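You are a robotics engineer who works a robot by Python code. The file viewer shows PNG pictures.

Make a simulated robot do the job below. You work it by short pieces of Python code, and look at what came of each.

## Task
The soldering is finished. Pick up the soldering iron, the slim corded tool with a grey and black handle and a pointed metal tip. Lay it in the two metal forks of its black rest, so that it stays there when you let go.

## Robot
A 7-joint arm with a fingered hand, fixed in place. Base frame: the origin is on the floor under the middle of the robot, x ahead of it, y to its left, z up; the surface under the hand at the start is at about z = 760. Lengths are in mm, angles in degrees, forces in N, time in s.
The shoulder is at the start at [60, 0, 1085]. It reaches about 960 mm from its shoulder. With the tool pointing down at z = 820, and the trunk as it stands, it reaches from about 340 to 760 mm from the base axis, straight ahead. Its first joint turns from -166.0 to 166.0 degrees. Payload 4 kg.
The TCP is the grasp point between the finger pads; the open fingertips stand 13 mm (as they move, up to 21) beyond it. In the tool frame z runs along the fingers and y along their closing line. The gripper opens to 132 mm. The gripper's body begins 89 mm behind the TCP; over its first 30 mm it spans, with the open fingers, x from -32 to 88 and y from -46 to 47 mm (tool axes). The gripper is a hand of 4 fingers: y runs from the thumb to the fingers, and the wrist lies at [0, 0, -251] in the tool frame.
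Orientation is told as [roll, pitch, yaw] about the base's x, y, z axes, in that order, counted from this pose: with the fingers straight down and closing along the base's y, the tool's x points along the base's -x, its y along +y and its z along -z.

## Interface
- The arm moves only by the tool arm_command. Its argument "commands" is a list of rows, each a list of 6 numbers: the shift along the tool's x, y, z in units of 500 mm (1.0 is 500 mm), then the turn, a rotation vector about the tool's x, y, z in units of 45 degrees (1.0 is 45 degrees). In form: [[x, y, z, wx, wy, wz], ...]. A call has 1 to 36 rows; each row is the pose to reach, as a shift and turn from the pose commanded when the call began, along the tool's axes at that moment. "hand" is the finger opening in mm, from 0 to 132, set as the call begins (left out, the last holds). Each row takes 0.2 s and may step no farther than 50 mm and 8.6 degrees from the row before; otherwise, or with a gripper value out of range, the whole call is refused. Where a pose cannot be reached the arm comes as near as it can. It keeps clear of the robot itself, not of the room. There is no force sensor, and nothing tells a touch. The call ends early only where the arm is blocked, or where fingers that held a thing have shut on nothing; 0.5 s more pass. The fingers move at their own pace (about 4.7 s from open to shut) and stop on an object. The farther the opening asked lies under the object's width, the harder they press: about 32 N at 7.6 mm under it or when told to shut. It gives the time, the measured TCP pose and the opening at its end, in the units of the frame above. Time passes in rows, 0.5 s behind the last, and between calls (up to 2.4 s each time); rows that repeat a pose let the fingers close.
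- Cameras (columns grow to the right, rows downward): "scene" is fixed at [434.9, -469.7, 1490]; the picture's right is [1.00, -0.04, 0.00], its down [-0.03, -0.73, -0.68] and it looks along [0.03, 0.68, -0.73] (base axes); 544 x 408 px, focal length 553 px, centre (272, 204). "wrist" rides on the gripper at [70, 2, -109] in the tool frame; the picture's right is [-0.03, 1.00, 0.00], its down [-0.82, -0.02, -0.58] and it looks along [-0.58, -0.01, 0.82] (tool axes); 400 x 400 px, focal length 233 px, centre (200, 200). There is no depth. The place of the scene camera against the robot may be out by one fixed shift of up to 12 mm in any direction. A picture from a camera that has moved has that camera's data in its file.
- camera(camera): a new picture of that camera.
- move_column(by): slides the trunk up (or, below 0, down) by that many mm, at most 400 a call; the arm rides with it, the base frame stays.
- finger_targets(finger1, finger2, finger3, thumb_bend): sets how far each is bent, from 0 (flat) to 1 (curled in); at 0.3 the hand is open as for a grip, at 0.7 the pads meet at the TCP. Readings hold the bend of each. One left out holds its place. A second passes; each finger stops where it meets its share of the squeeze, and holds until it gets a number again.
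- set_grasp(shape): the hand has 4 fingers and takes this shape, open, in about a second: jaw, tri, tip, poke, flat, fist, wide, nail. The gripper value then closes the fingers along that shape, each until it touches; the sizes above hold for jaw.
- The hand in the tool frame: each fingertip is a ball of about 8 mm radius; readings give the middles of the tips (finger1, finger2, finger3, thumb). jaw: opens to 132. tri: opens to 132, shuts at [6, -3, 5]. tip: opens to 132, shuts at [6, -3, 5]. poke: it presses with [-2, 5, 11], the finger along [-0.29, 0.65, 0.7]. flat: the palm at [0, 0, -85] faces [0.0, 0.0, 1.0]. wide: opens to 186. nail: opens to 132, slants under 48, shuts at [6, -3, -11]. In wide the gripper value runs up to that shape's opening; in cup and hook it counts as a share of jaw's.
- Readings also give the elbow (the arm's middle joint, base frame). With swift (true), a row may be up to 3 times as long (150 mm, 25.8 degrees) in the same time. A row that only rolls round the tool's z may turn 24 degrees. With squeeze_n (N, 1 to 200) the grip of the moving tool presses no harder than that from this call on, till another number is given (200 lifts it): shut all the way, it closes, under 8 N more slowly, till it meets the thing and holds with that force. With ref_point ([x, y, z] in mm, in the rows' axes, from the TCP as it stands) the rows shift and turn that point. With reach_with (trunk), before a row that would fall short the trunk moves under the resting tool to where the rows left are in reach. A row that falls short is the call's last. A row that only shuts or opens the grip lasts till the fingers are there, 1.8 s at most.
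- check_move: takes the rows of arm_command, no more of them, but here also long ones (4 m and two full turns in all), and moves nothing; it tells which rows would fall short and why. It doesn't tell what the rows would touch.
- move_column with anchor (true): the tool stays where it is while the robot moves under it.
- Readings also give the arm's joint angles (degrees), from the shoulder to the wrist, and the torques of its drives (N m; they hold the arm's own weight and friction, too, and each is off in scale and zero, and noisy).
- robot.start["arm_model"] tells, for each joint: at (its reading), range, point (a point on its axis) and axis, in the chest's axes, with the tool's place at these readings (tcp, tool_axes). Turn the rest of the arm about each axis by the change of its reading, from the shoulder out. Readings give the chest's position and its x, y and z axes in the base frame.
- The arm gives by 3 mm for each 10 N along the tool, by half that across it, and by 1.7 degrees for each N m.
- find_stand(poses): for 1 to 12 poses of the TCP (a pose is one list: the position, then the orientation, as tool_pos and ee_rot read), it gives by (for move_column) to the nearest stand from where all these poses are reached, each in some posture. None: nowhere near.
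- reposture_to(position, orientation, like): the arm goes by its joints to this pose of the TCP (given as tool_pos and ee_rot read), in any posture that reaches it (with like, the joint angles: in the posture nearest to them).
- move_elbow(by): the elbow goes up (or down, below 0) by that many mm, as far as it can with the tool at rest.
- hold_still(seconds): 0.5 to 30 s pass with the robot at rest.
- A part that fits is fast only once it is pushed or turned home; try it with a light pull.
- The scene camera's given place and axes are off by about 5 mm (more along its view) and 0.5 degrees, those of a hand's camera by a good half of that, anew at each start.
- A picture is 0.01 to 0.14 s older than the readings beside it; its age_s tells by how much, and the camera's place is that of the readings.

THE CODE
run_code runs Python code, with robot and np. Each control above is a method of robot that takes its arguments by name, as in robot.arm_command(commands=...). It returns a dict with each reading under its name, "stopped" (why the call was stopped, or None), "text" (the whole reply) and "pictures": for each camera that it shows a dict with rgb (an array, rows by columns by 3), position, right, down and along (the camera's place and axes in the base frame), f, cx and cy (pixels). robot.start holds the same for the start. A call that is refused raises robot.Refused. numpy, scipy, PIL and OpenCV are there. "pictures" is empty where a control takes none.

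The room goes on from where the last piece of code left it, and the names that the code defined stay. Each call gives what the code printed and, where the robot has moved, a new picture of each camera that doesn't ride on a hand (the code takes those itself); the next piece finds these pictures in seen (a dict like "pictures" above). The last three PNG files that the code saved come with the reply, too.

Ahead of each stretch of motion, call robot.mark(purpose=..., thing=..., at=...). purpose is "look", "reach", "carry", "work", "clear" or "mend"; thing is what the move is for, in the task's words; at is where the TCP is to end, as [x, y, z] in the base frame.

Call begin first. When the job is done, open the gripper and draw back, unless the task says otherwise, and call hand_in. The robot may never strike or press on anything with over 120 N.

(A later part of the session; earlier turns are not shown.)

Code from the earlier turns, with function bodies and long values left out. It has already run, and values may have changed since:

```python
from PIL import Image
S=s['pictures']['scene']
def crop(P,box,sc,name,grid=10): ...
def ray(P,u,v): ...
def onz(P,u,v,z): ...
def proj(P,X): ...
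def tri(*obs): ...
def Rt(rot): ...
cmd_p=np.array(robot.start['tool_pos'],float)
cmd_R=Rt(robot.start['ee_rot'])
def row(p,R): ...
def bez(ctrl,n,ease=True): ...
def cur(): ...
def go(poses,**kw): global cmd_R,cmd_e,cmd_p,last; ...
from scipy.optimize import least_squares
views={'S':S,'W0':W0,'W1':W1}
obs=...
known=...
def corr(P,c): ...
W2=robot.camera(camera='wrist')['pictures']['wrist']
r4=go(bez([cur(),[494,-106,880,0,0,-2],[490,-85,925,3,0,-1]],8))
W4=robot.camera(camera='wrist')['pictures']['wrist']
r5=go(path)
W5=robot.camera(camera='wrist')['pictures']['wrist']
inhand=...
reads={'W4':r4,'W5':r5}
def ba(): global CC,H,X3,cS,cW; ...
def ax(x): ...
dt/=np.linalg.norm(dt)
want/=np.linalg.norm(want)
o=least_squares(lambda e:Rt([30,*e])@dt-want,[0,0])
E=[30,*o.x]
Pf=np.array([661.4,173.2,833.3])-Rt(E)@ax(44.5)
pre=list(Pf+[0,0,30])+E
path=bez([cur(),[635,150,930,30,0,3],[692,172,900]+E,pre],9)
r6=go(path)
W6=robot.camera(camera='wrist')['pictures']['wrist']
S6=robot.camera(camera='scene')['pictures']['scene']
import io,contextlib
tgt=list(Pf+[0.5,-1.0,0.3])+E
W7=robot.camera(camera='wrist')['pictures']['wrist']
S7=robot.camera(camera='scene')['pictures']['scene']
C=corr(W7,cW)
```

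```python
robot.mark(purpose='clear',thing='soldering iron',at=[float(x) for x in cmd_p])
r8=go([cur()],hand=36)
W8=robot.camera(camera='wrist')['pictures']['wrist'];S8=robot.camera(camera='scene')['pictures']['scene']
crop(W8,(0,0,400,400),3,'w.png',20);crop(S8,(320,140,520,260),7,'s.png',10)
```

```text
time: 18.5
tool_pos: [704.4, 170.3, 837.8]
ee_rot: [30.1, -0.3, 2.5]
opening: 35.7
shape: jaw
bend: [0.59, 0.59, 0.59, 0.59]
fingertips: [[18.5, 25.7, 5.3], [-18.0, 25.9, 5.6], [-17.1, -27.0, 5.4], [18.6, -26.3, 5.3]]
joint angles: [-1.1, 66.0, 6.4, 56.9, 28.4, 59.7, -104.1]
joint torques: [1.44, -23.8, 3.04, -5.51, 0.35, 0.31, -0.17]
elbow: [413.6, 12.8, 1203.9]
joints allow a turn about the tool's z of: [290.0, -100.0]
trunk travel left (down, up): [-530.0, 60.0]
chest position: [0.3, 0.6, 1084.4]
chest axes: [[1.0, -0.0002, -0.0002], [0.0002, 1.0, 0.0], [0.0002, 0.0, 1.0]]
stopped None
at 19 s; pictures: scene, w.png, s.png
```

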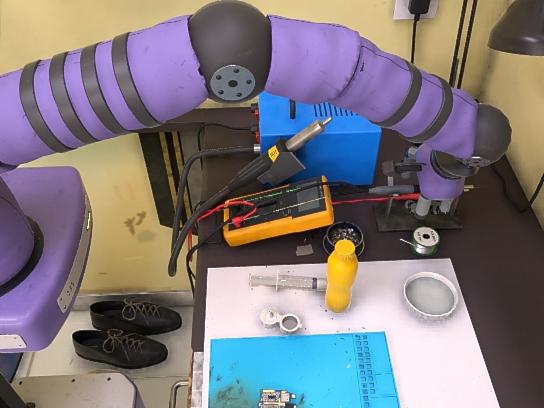

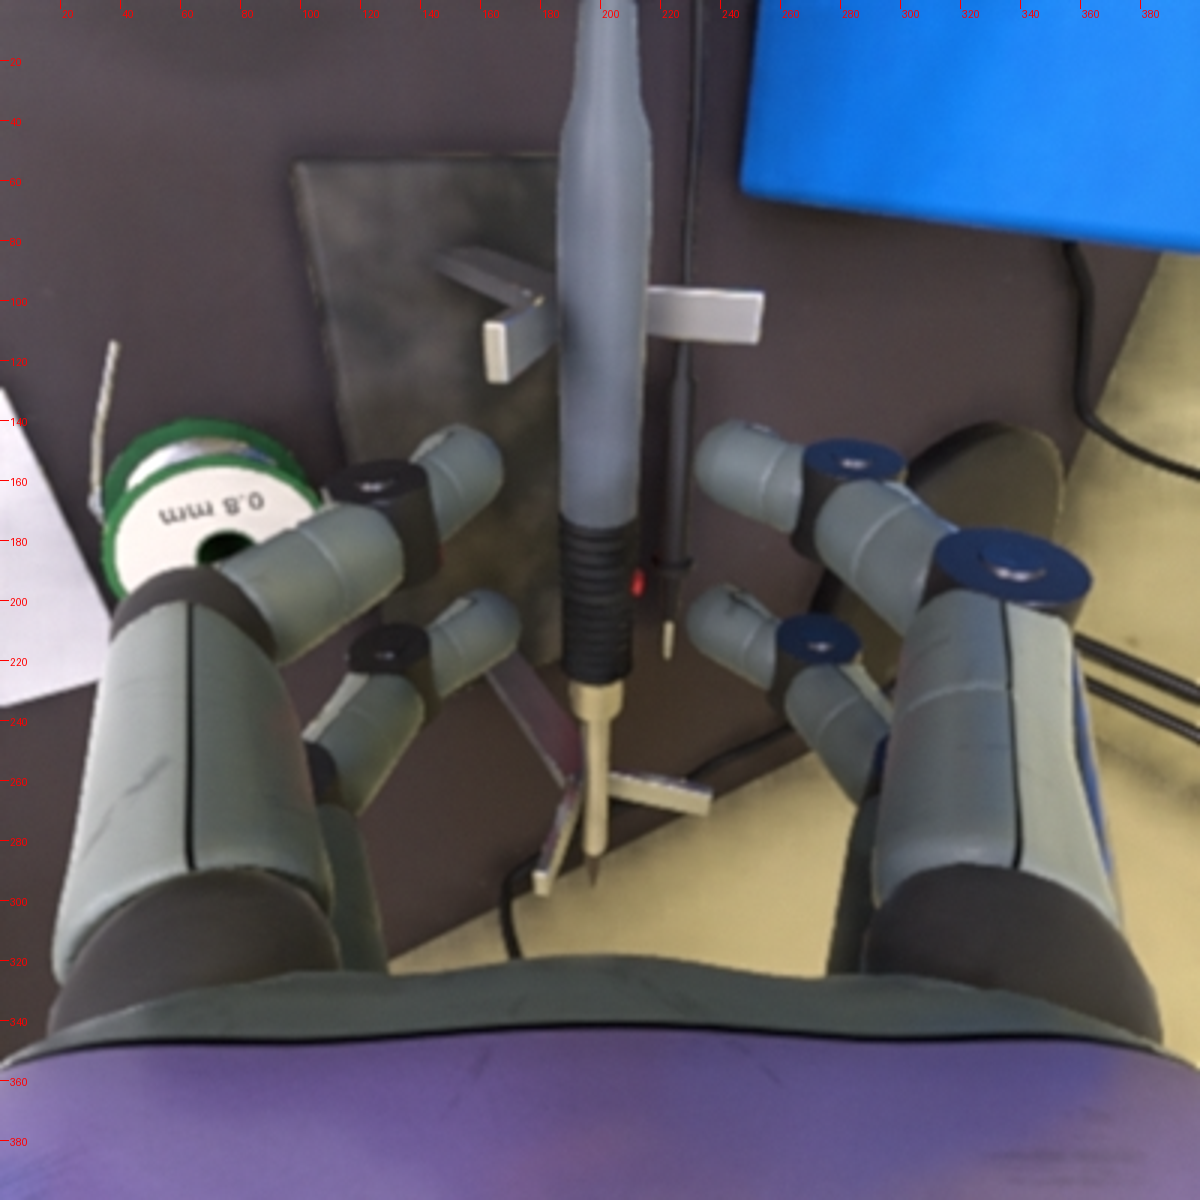

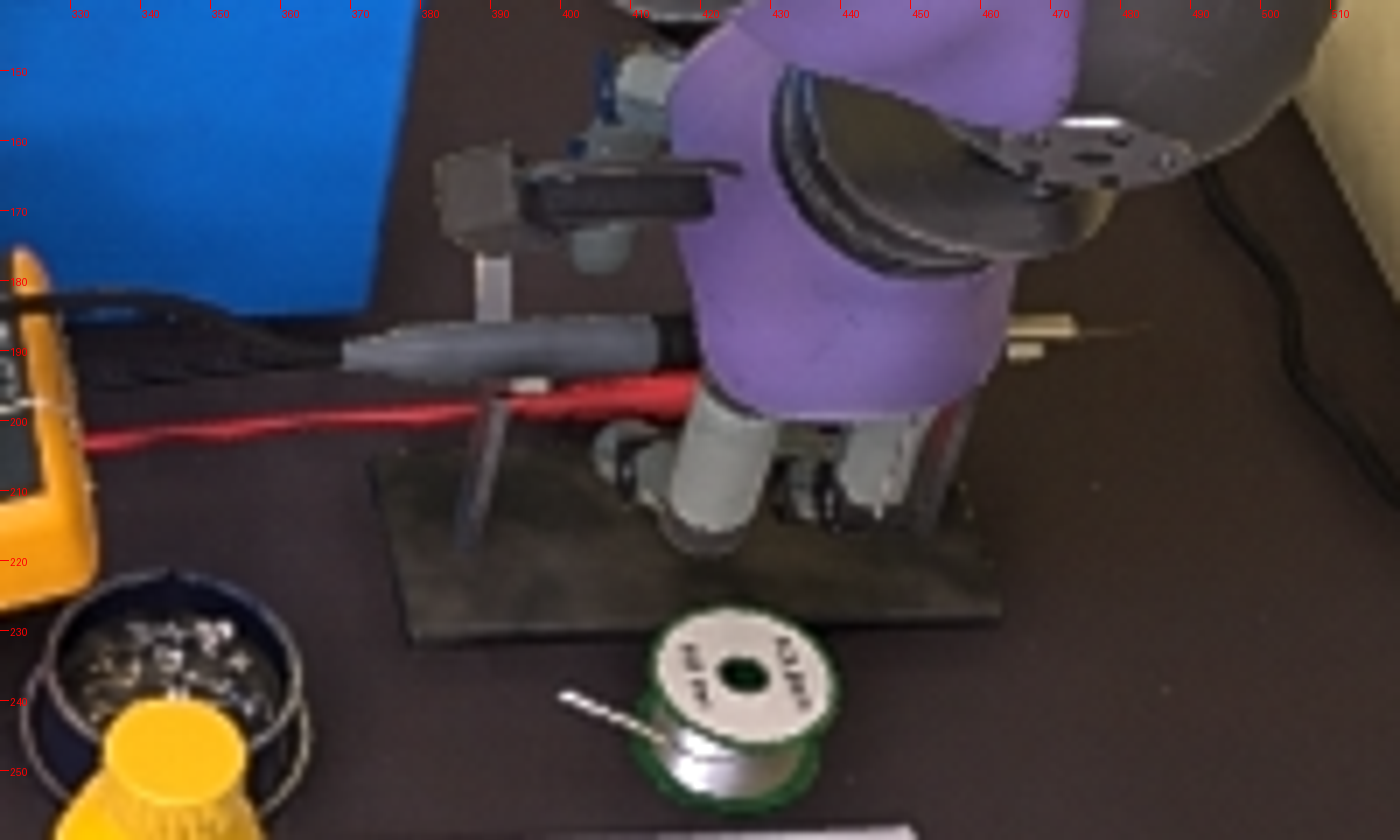

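```python
W9=robot.camera(camera='wrist')['pictures']['wrist'];S9=robot.camera(camera='scene')['pictures']['scene']
a=crop(W8,(140,0,280,320),4,'w.png',20);b=crop(W9,(140,0,280,320),4,'w.png',20)
Image.fromarray(np.hstack([np.array(a),np.array(b)])).save('w.png')
crop(S9,(320,140,520,260),7,'s.png',10)
for Wk in (W8,W9): print(Wk['rgb'][170:182,196:203].mean((1,2)).round(),Wk['rgb'][223:233,196:203].mean((1,2)).round())
```

```text
[98. 98. 98. 98. 98. 87. 62. 49. 47. 35. 37. 49.] [ 40.  38.  34.  36.  39.  80. 132. 154. 155. 152.]
[99. 98. 97. 98. 96. 83. 59. 49. 46. 35. 40. 49.] [ 39.  37.  35.  36.  42.  89. 143. 157. 156. 153.]
at 19 s; pictures: w.png, s.png
```

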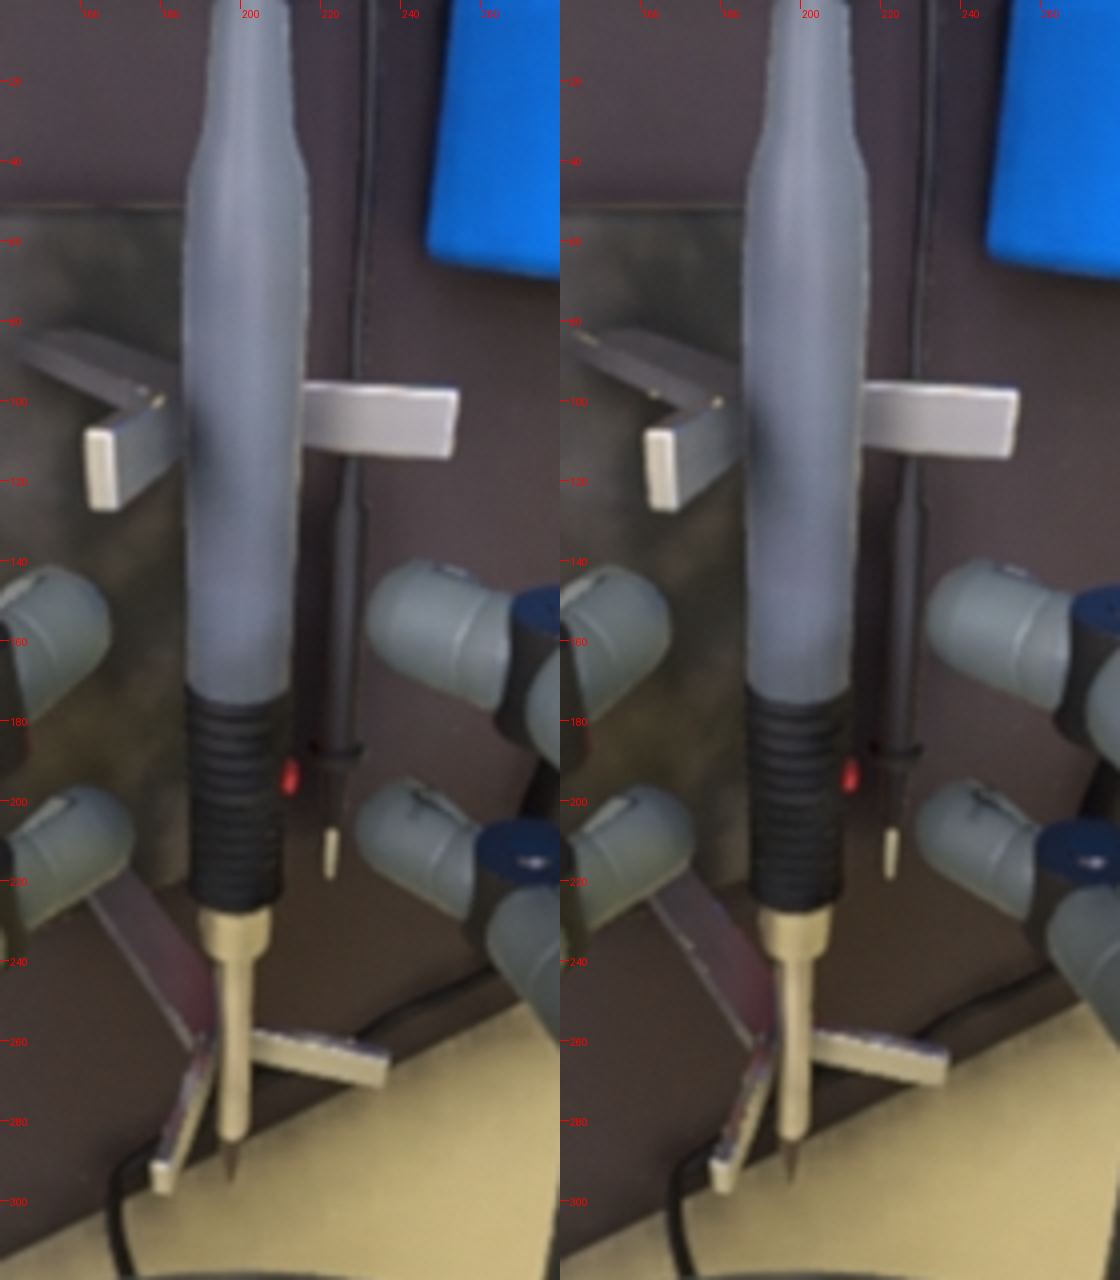

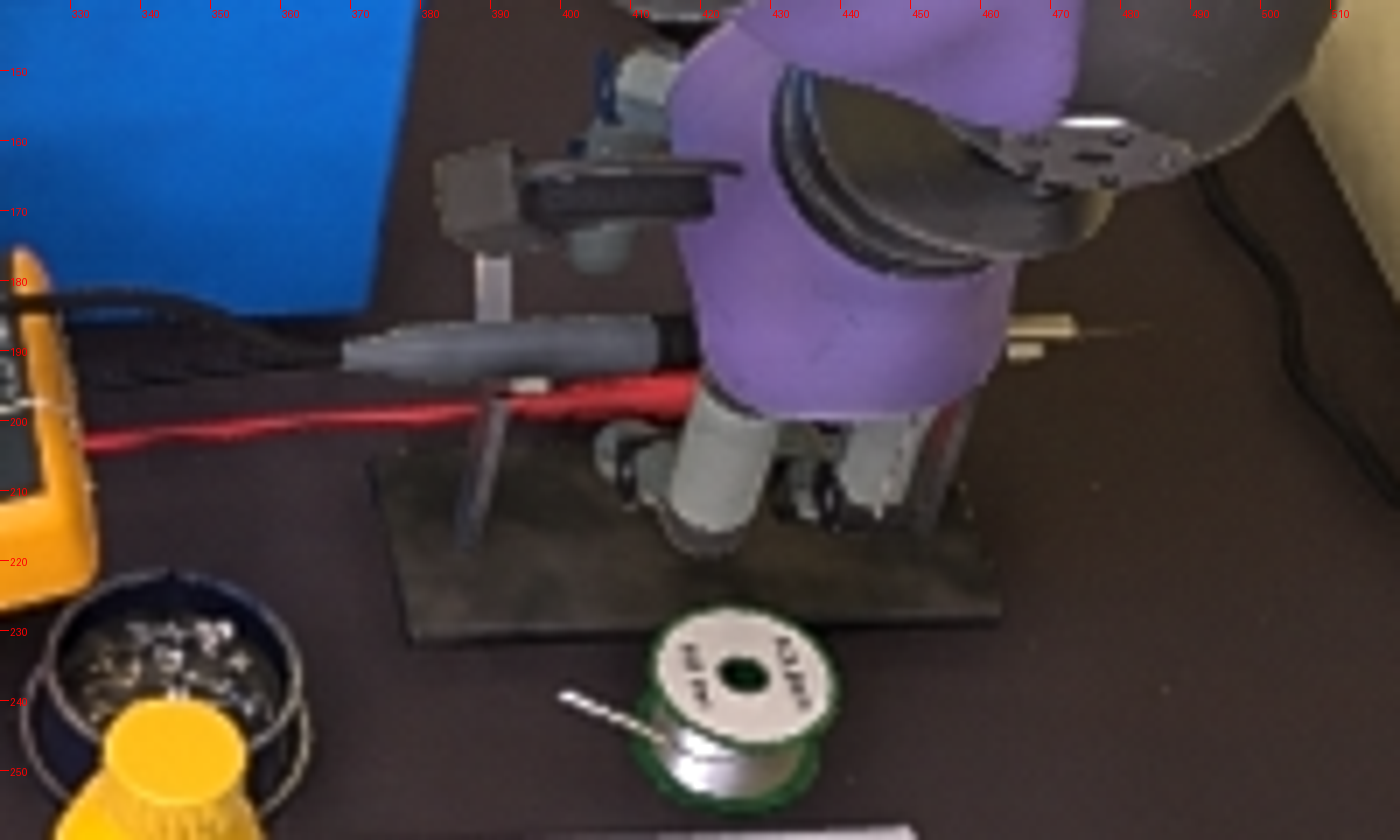

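```python
p0=np.array(cur());back=-cmd_R[:,2]
path=bez([cur(),list(p0[:3]+back*65)+E,[675,120,920]+E,[575,100,985,24,0,2]],11)
ok=True
for p in path:
    w=p[:3]+Rt(p[3:])@[0,0,-251];uv=proj(CC['S'],w);rr=42*553/((w-CC['S']['position'])@S['along'])
    g=np.linalg.norm(uv-[488,47])-rr;ok&=g>5;print(p,uv,round(g))
if ok:
    robot.mark(purpose='clear',thing='soldering iron',at=[575,100,985])
    r10=go(path,hand=70)
    W10=robot.camera(camera='wrist')['pictures']['wrist'];S10=robot.camera(camera='scene')['pictures']['scene']
    crop(W10,(0,0,400,400),3,'w.png',20);crop(S10,(320,140,520,260),7,'s.png',10)
```

```text
[706.42 165.44 846.52  30.    -0.27   2.51] [481.95 132.79] 52
[704.93 157.48 860.15  29.98  -0.26   2.51] [485.81 128.11] 46
[699.81 147.39 877.48  29.89  -0.26   2.5 ] [488.18 121.66] 38
[688.93 136.81 896.28  29.6   -0.25   2.47] [485.99 113.46] 29
[672.53 127.37 914.48  29.02  -0.22   2.42] [477.94 103.6 ] 19
[652.9  119.58 931.27  28.18  -0.18   2.35] [465.34  92.41] 11
[632.41 113.29 946.5   27.19  -0.14   2.27] [450.29  80.47] 10
[612.93 108.27 959.96  26.17  -0.1    2.18] [434.73  68.58] 16
[595.99 104.39 971.27  25.23  -0.05   2.1 ] [420.39  57.72] 26
[582.93 101.61 979.83  24.47  -0.02   2.04] [408.86  48.99] 36
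[575. 100. 985.  24.   0.   2.] [401.68  43.54] 43
time: 21.9
tool_pos: [575.1, 99.9, 984.1]
ee_rot: [24.3, -0.3, 2.0]
opening: 69.6
shape: jaw
bend: [0.49, 0.49, 0.49, 0.49]
fingertips: [[17.7, 42.9, 5.4], [-18.4, 42.8, 5.1], [-18.6, -43.2, 5.2], [19.4, -43.0, 6.1]]
joint angles: [3.6, 32.1, 4.5, 94.2, 26.4, 57.2, -106.9]
joint torques: [1.17, -16.55, 2.33, -5.62, 0.14, 0.41, -0.1]
elbow: [289.5, -12.5, 1379.3]
joints allow a turn about the tool's z of: [300.0, -130.0]
trunk travel left (down, up): [-530.0, 60.0]
chest position: [0.3, 0.8, 1084.1]
chest axes: [[1.0, -0.0002, -0.0003], [0.0002, 1.0, -0.0003], [0.0003, 0.0003, 1.0]]
stopped None
at 22 s; pictures: scene, w.png, s.png
```

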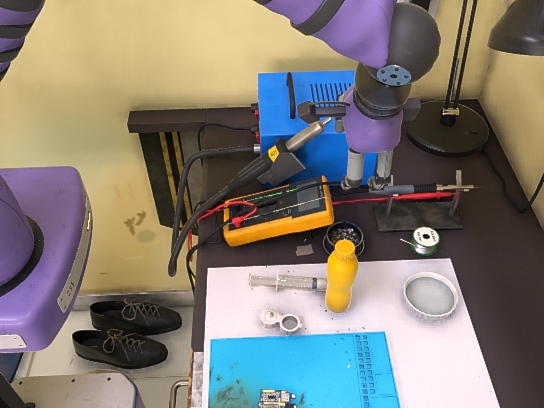

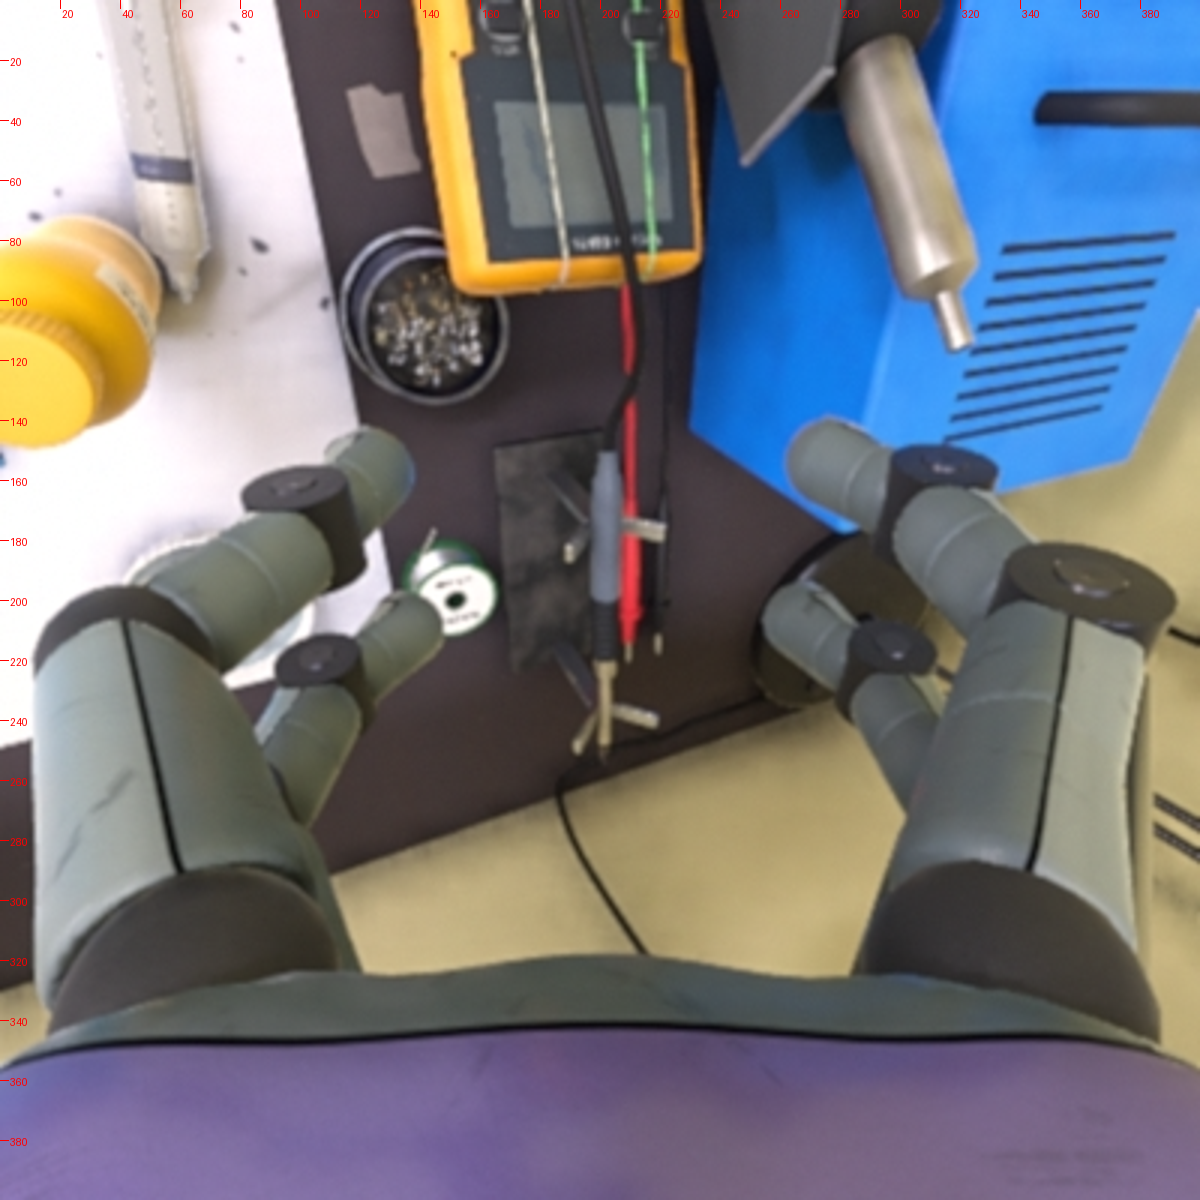

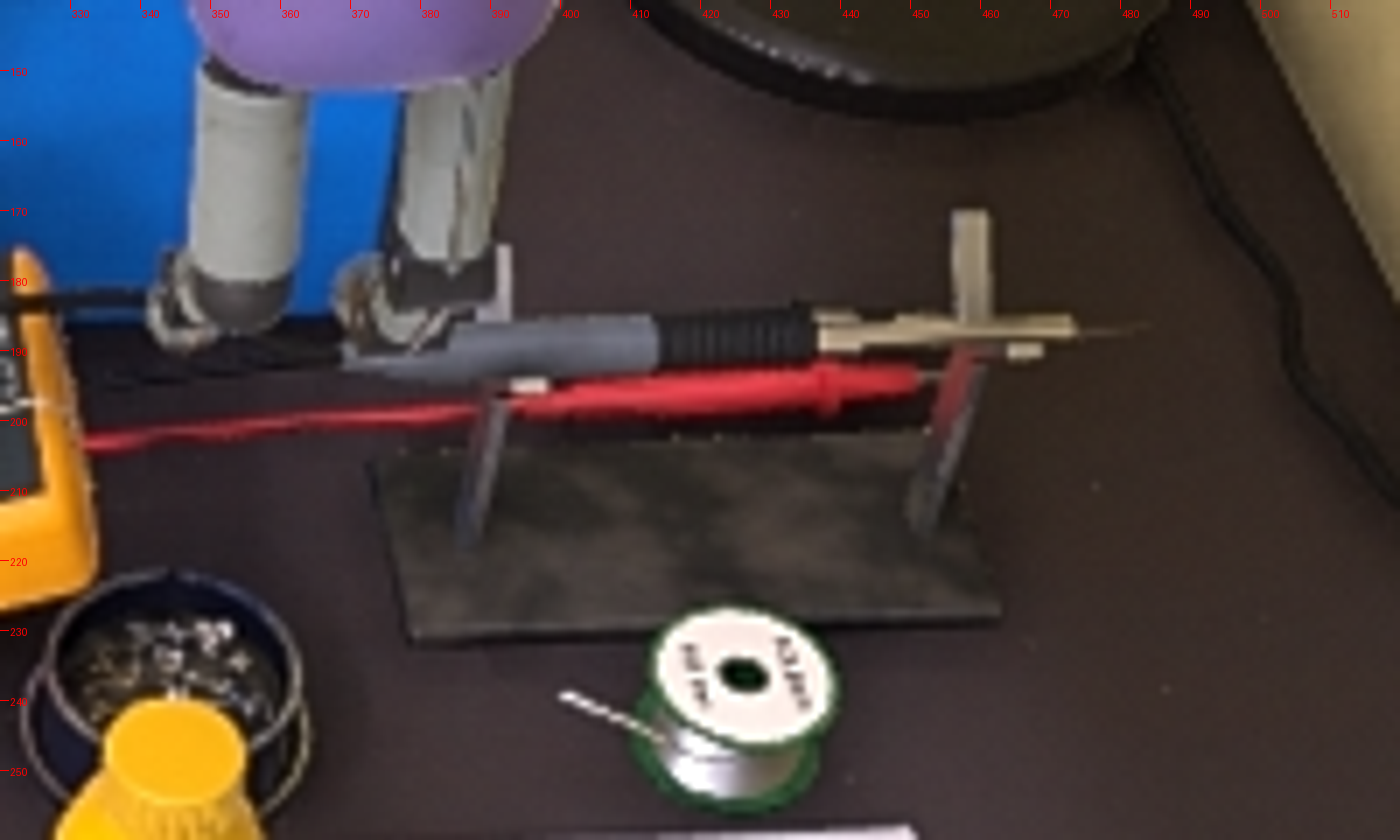

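```python
S11=robot.camera(camera='scene')['pictures']['scene']
a=crop(S,(160,0,544,408),2,'s.png',50);b=crop(S11,(160,0,544,408),2,'s.png',50)
Image.fromarray(np.hstack([np.array(a),np.array(b)])).save('s.png')
d=np.abs(S11['rgb'].astype(int)-S['rgb']).max(2)
Image.fromarray(np.clip(d*3,0,255).astype('uint8')).resize((1088,816)).save('d.png')
for Sk in (S8,S9,S10,S11): print(Sk['rgb'][185:188,470:478].mean((0,2)).round())
```

```text
[118. 122. 126.  77.  43.  45.  47.  46.]
[118. 121. 127.  77.  43.  45.  47.  47.]
[122. 125. 130.  79.  47.  47.  48.  48.]
[122. 125. 131.  80.  48.  48.  49.  48.]
at 22 s; pictures: s.png, d.png
```

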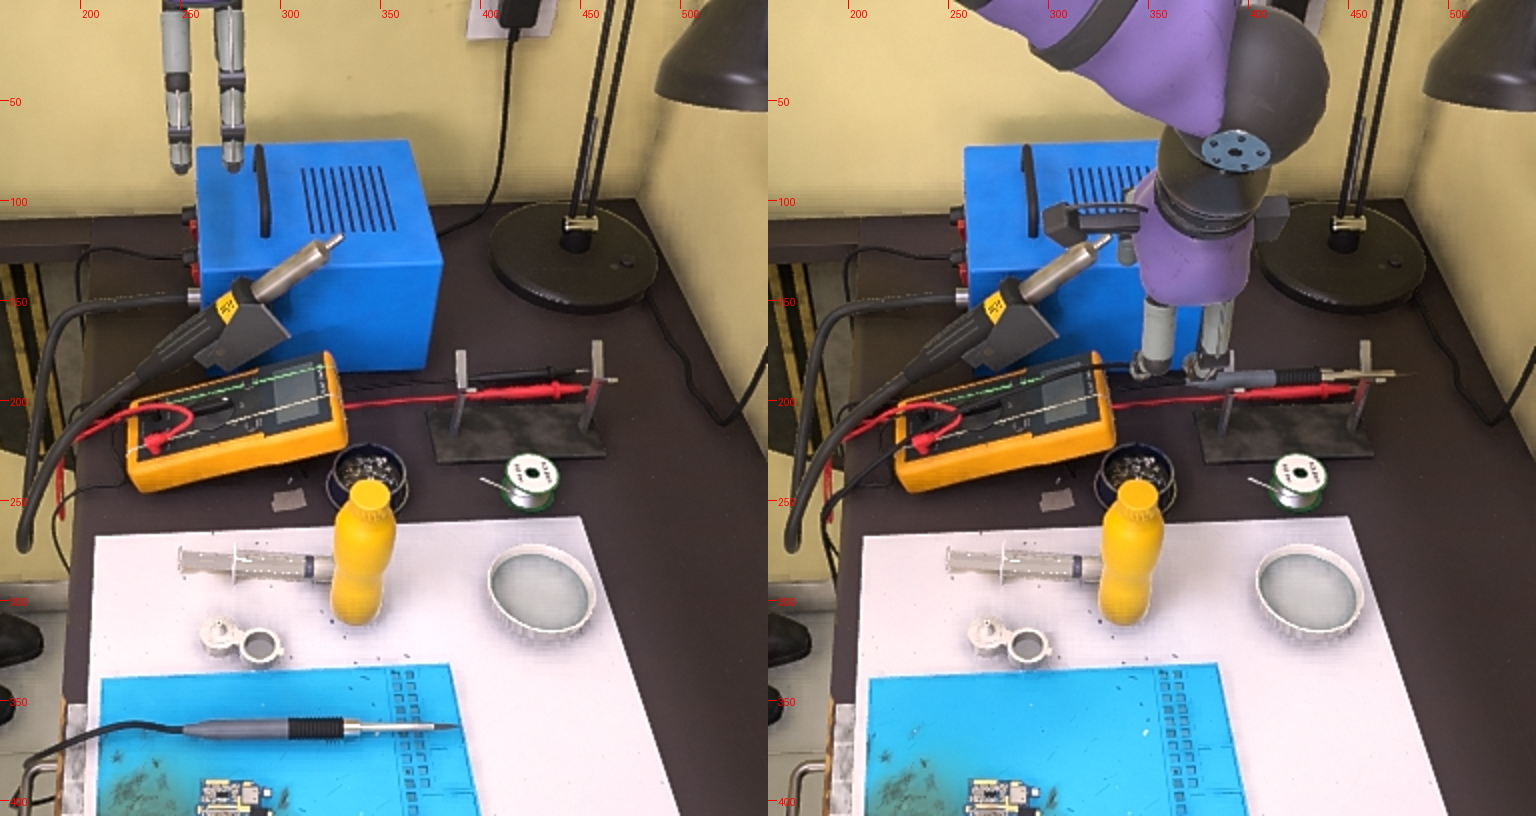

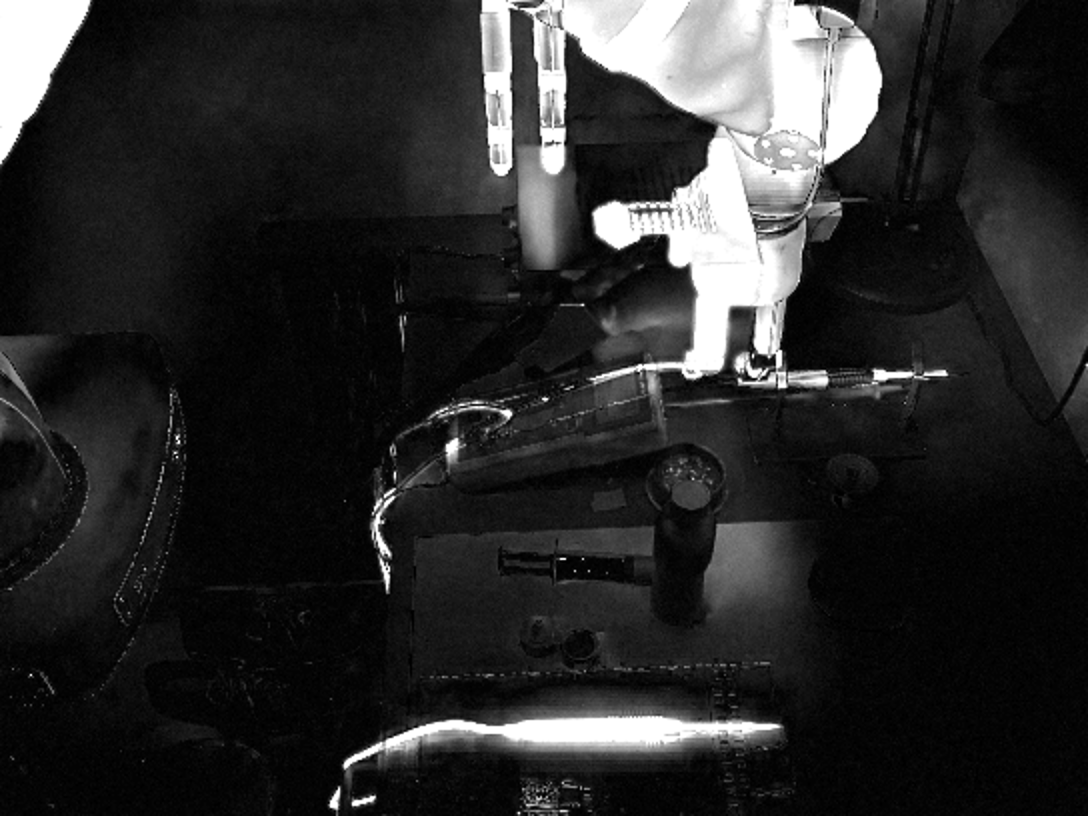

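Request:
hand_in()

```text
Handed in.
```

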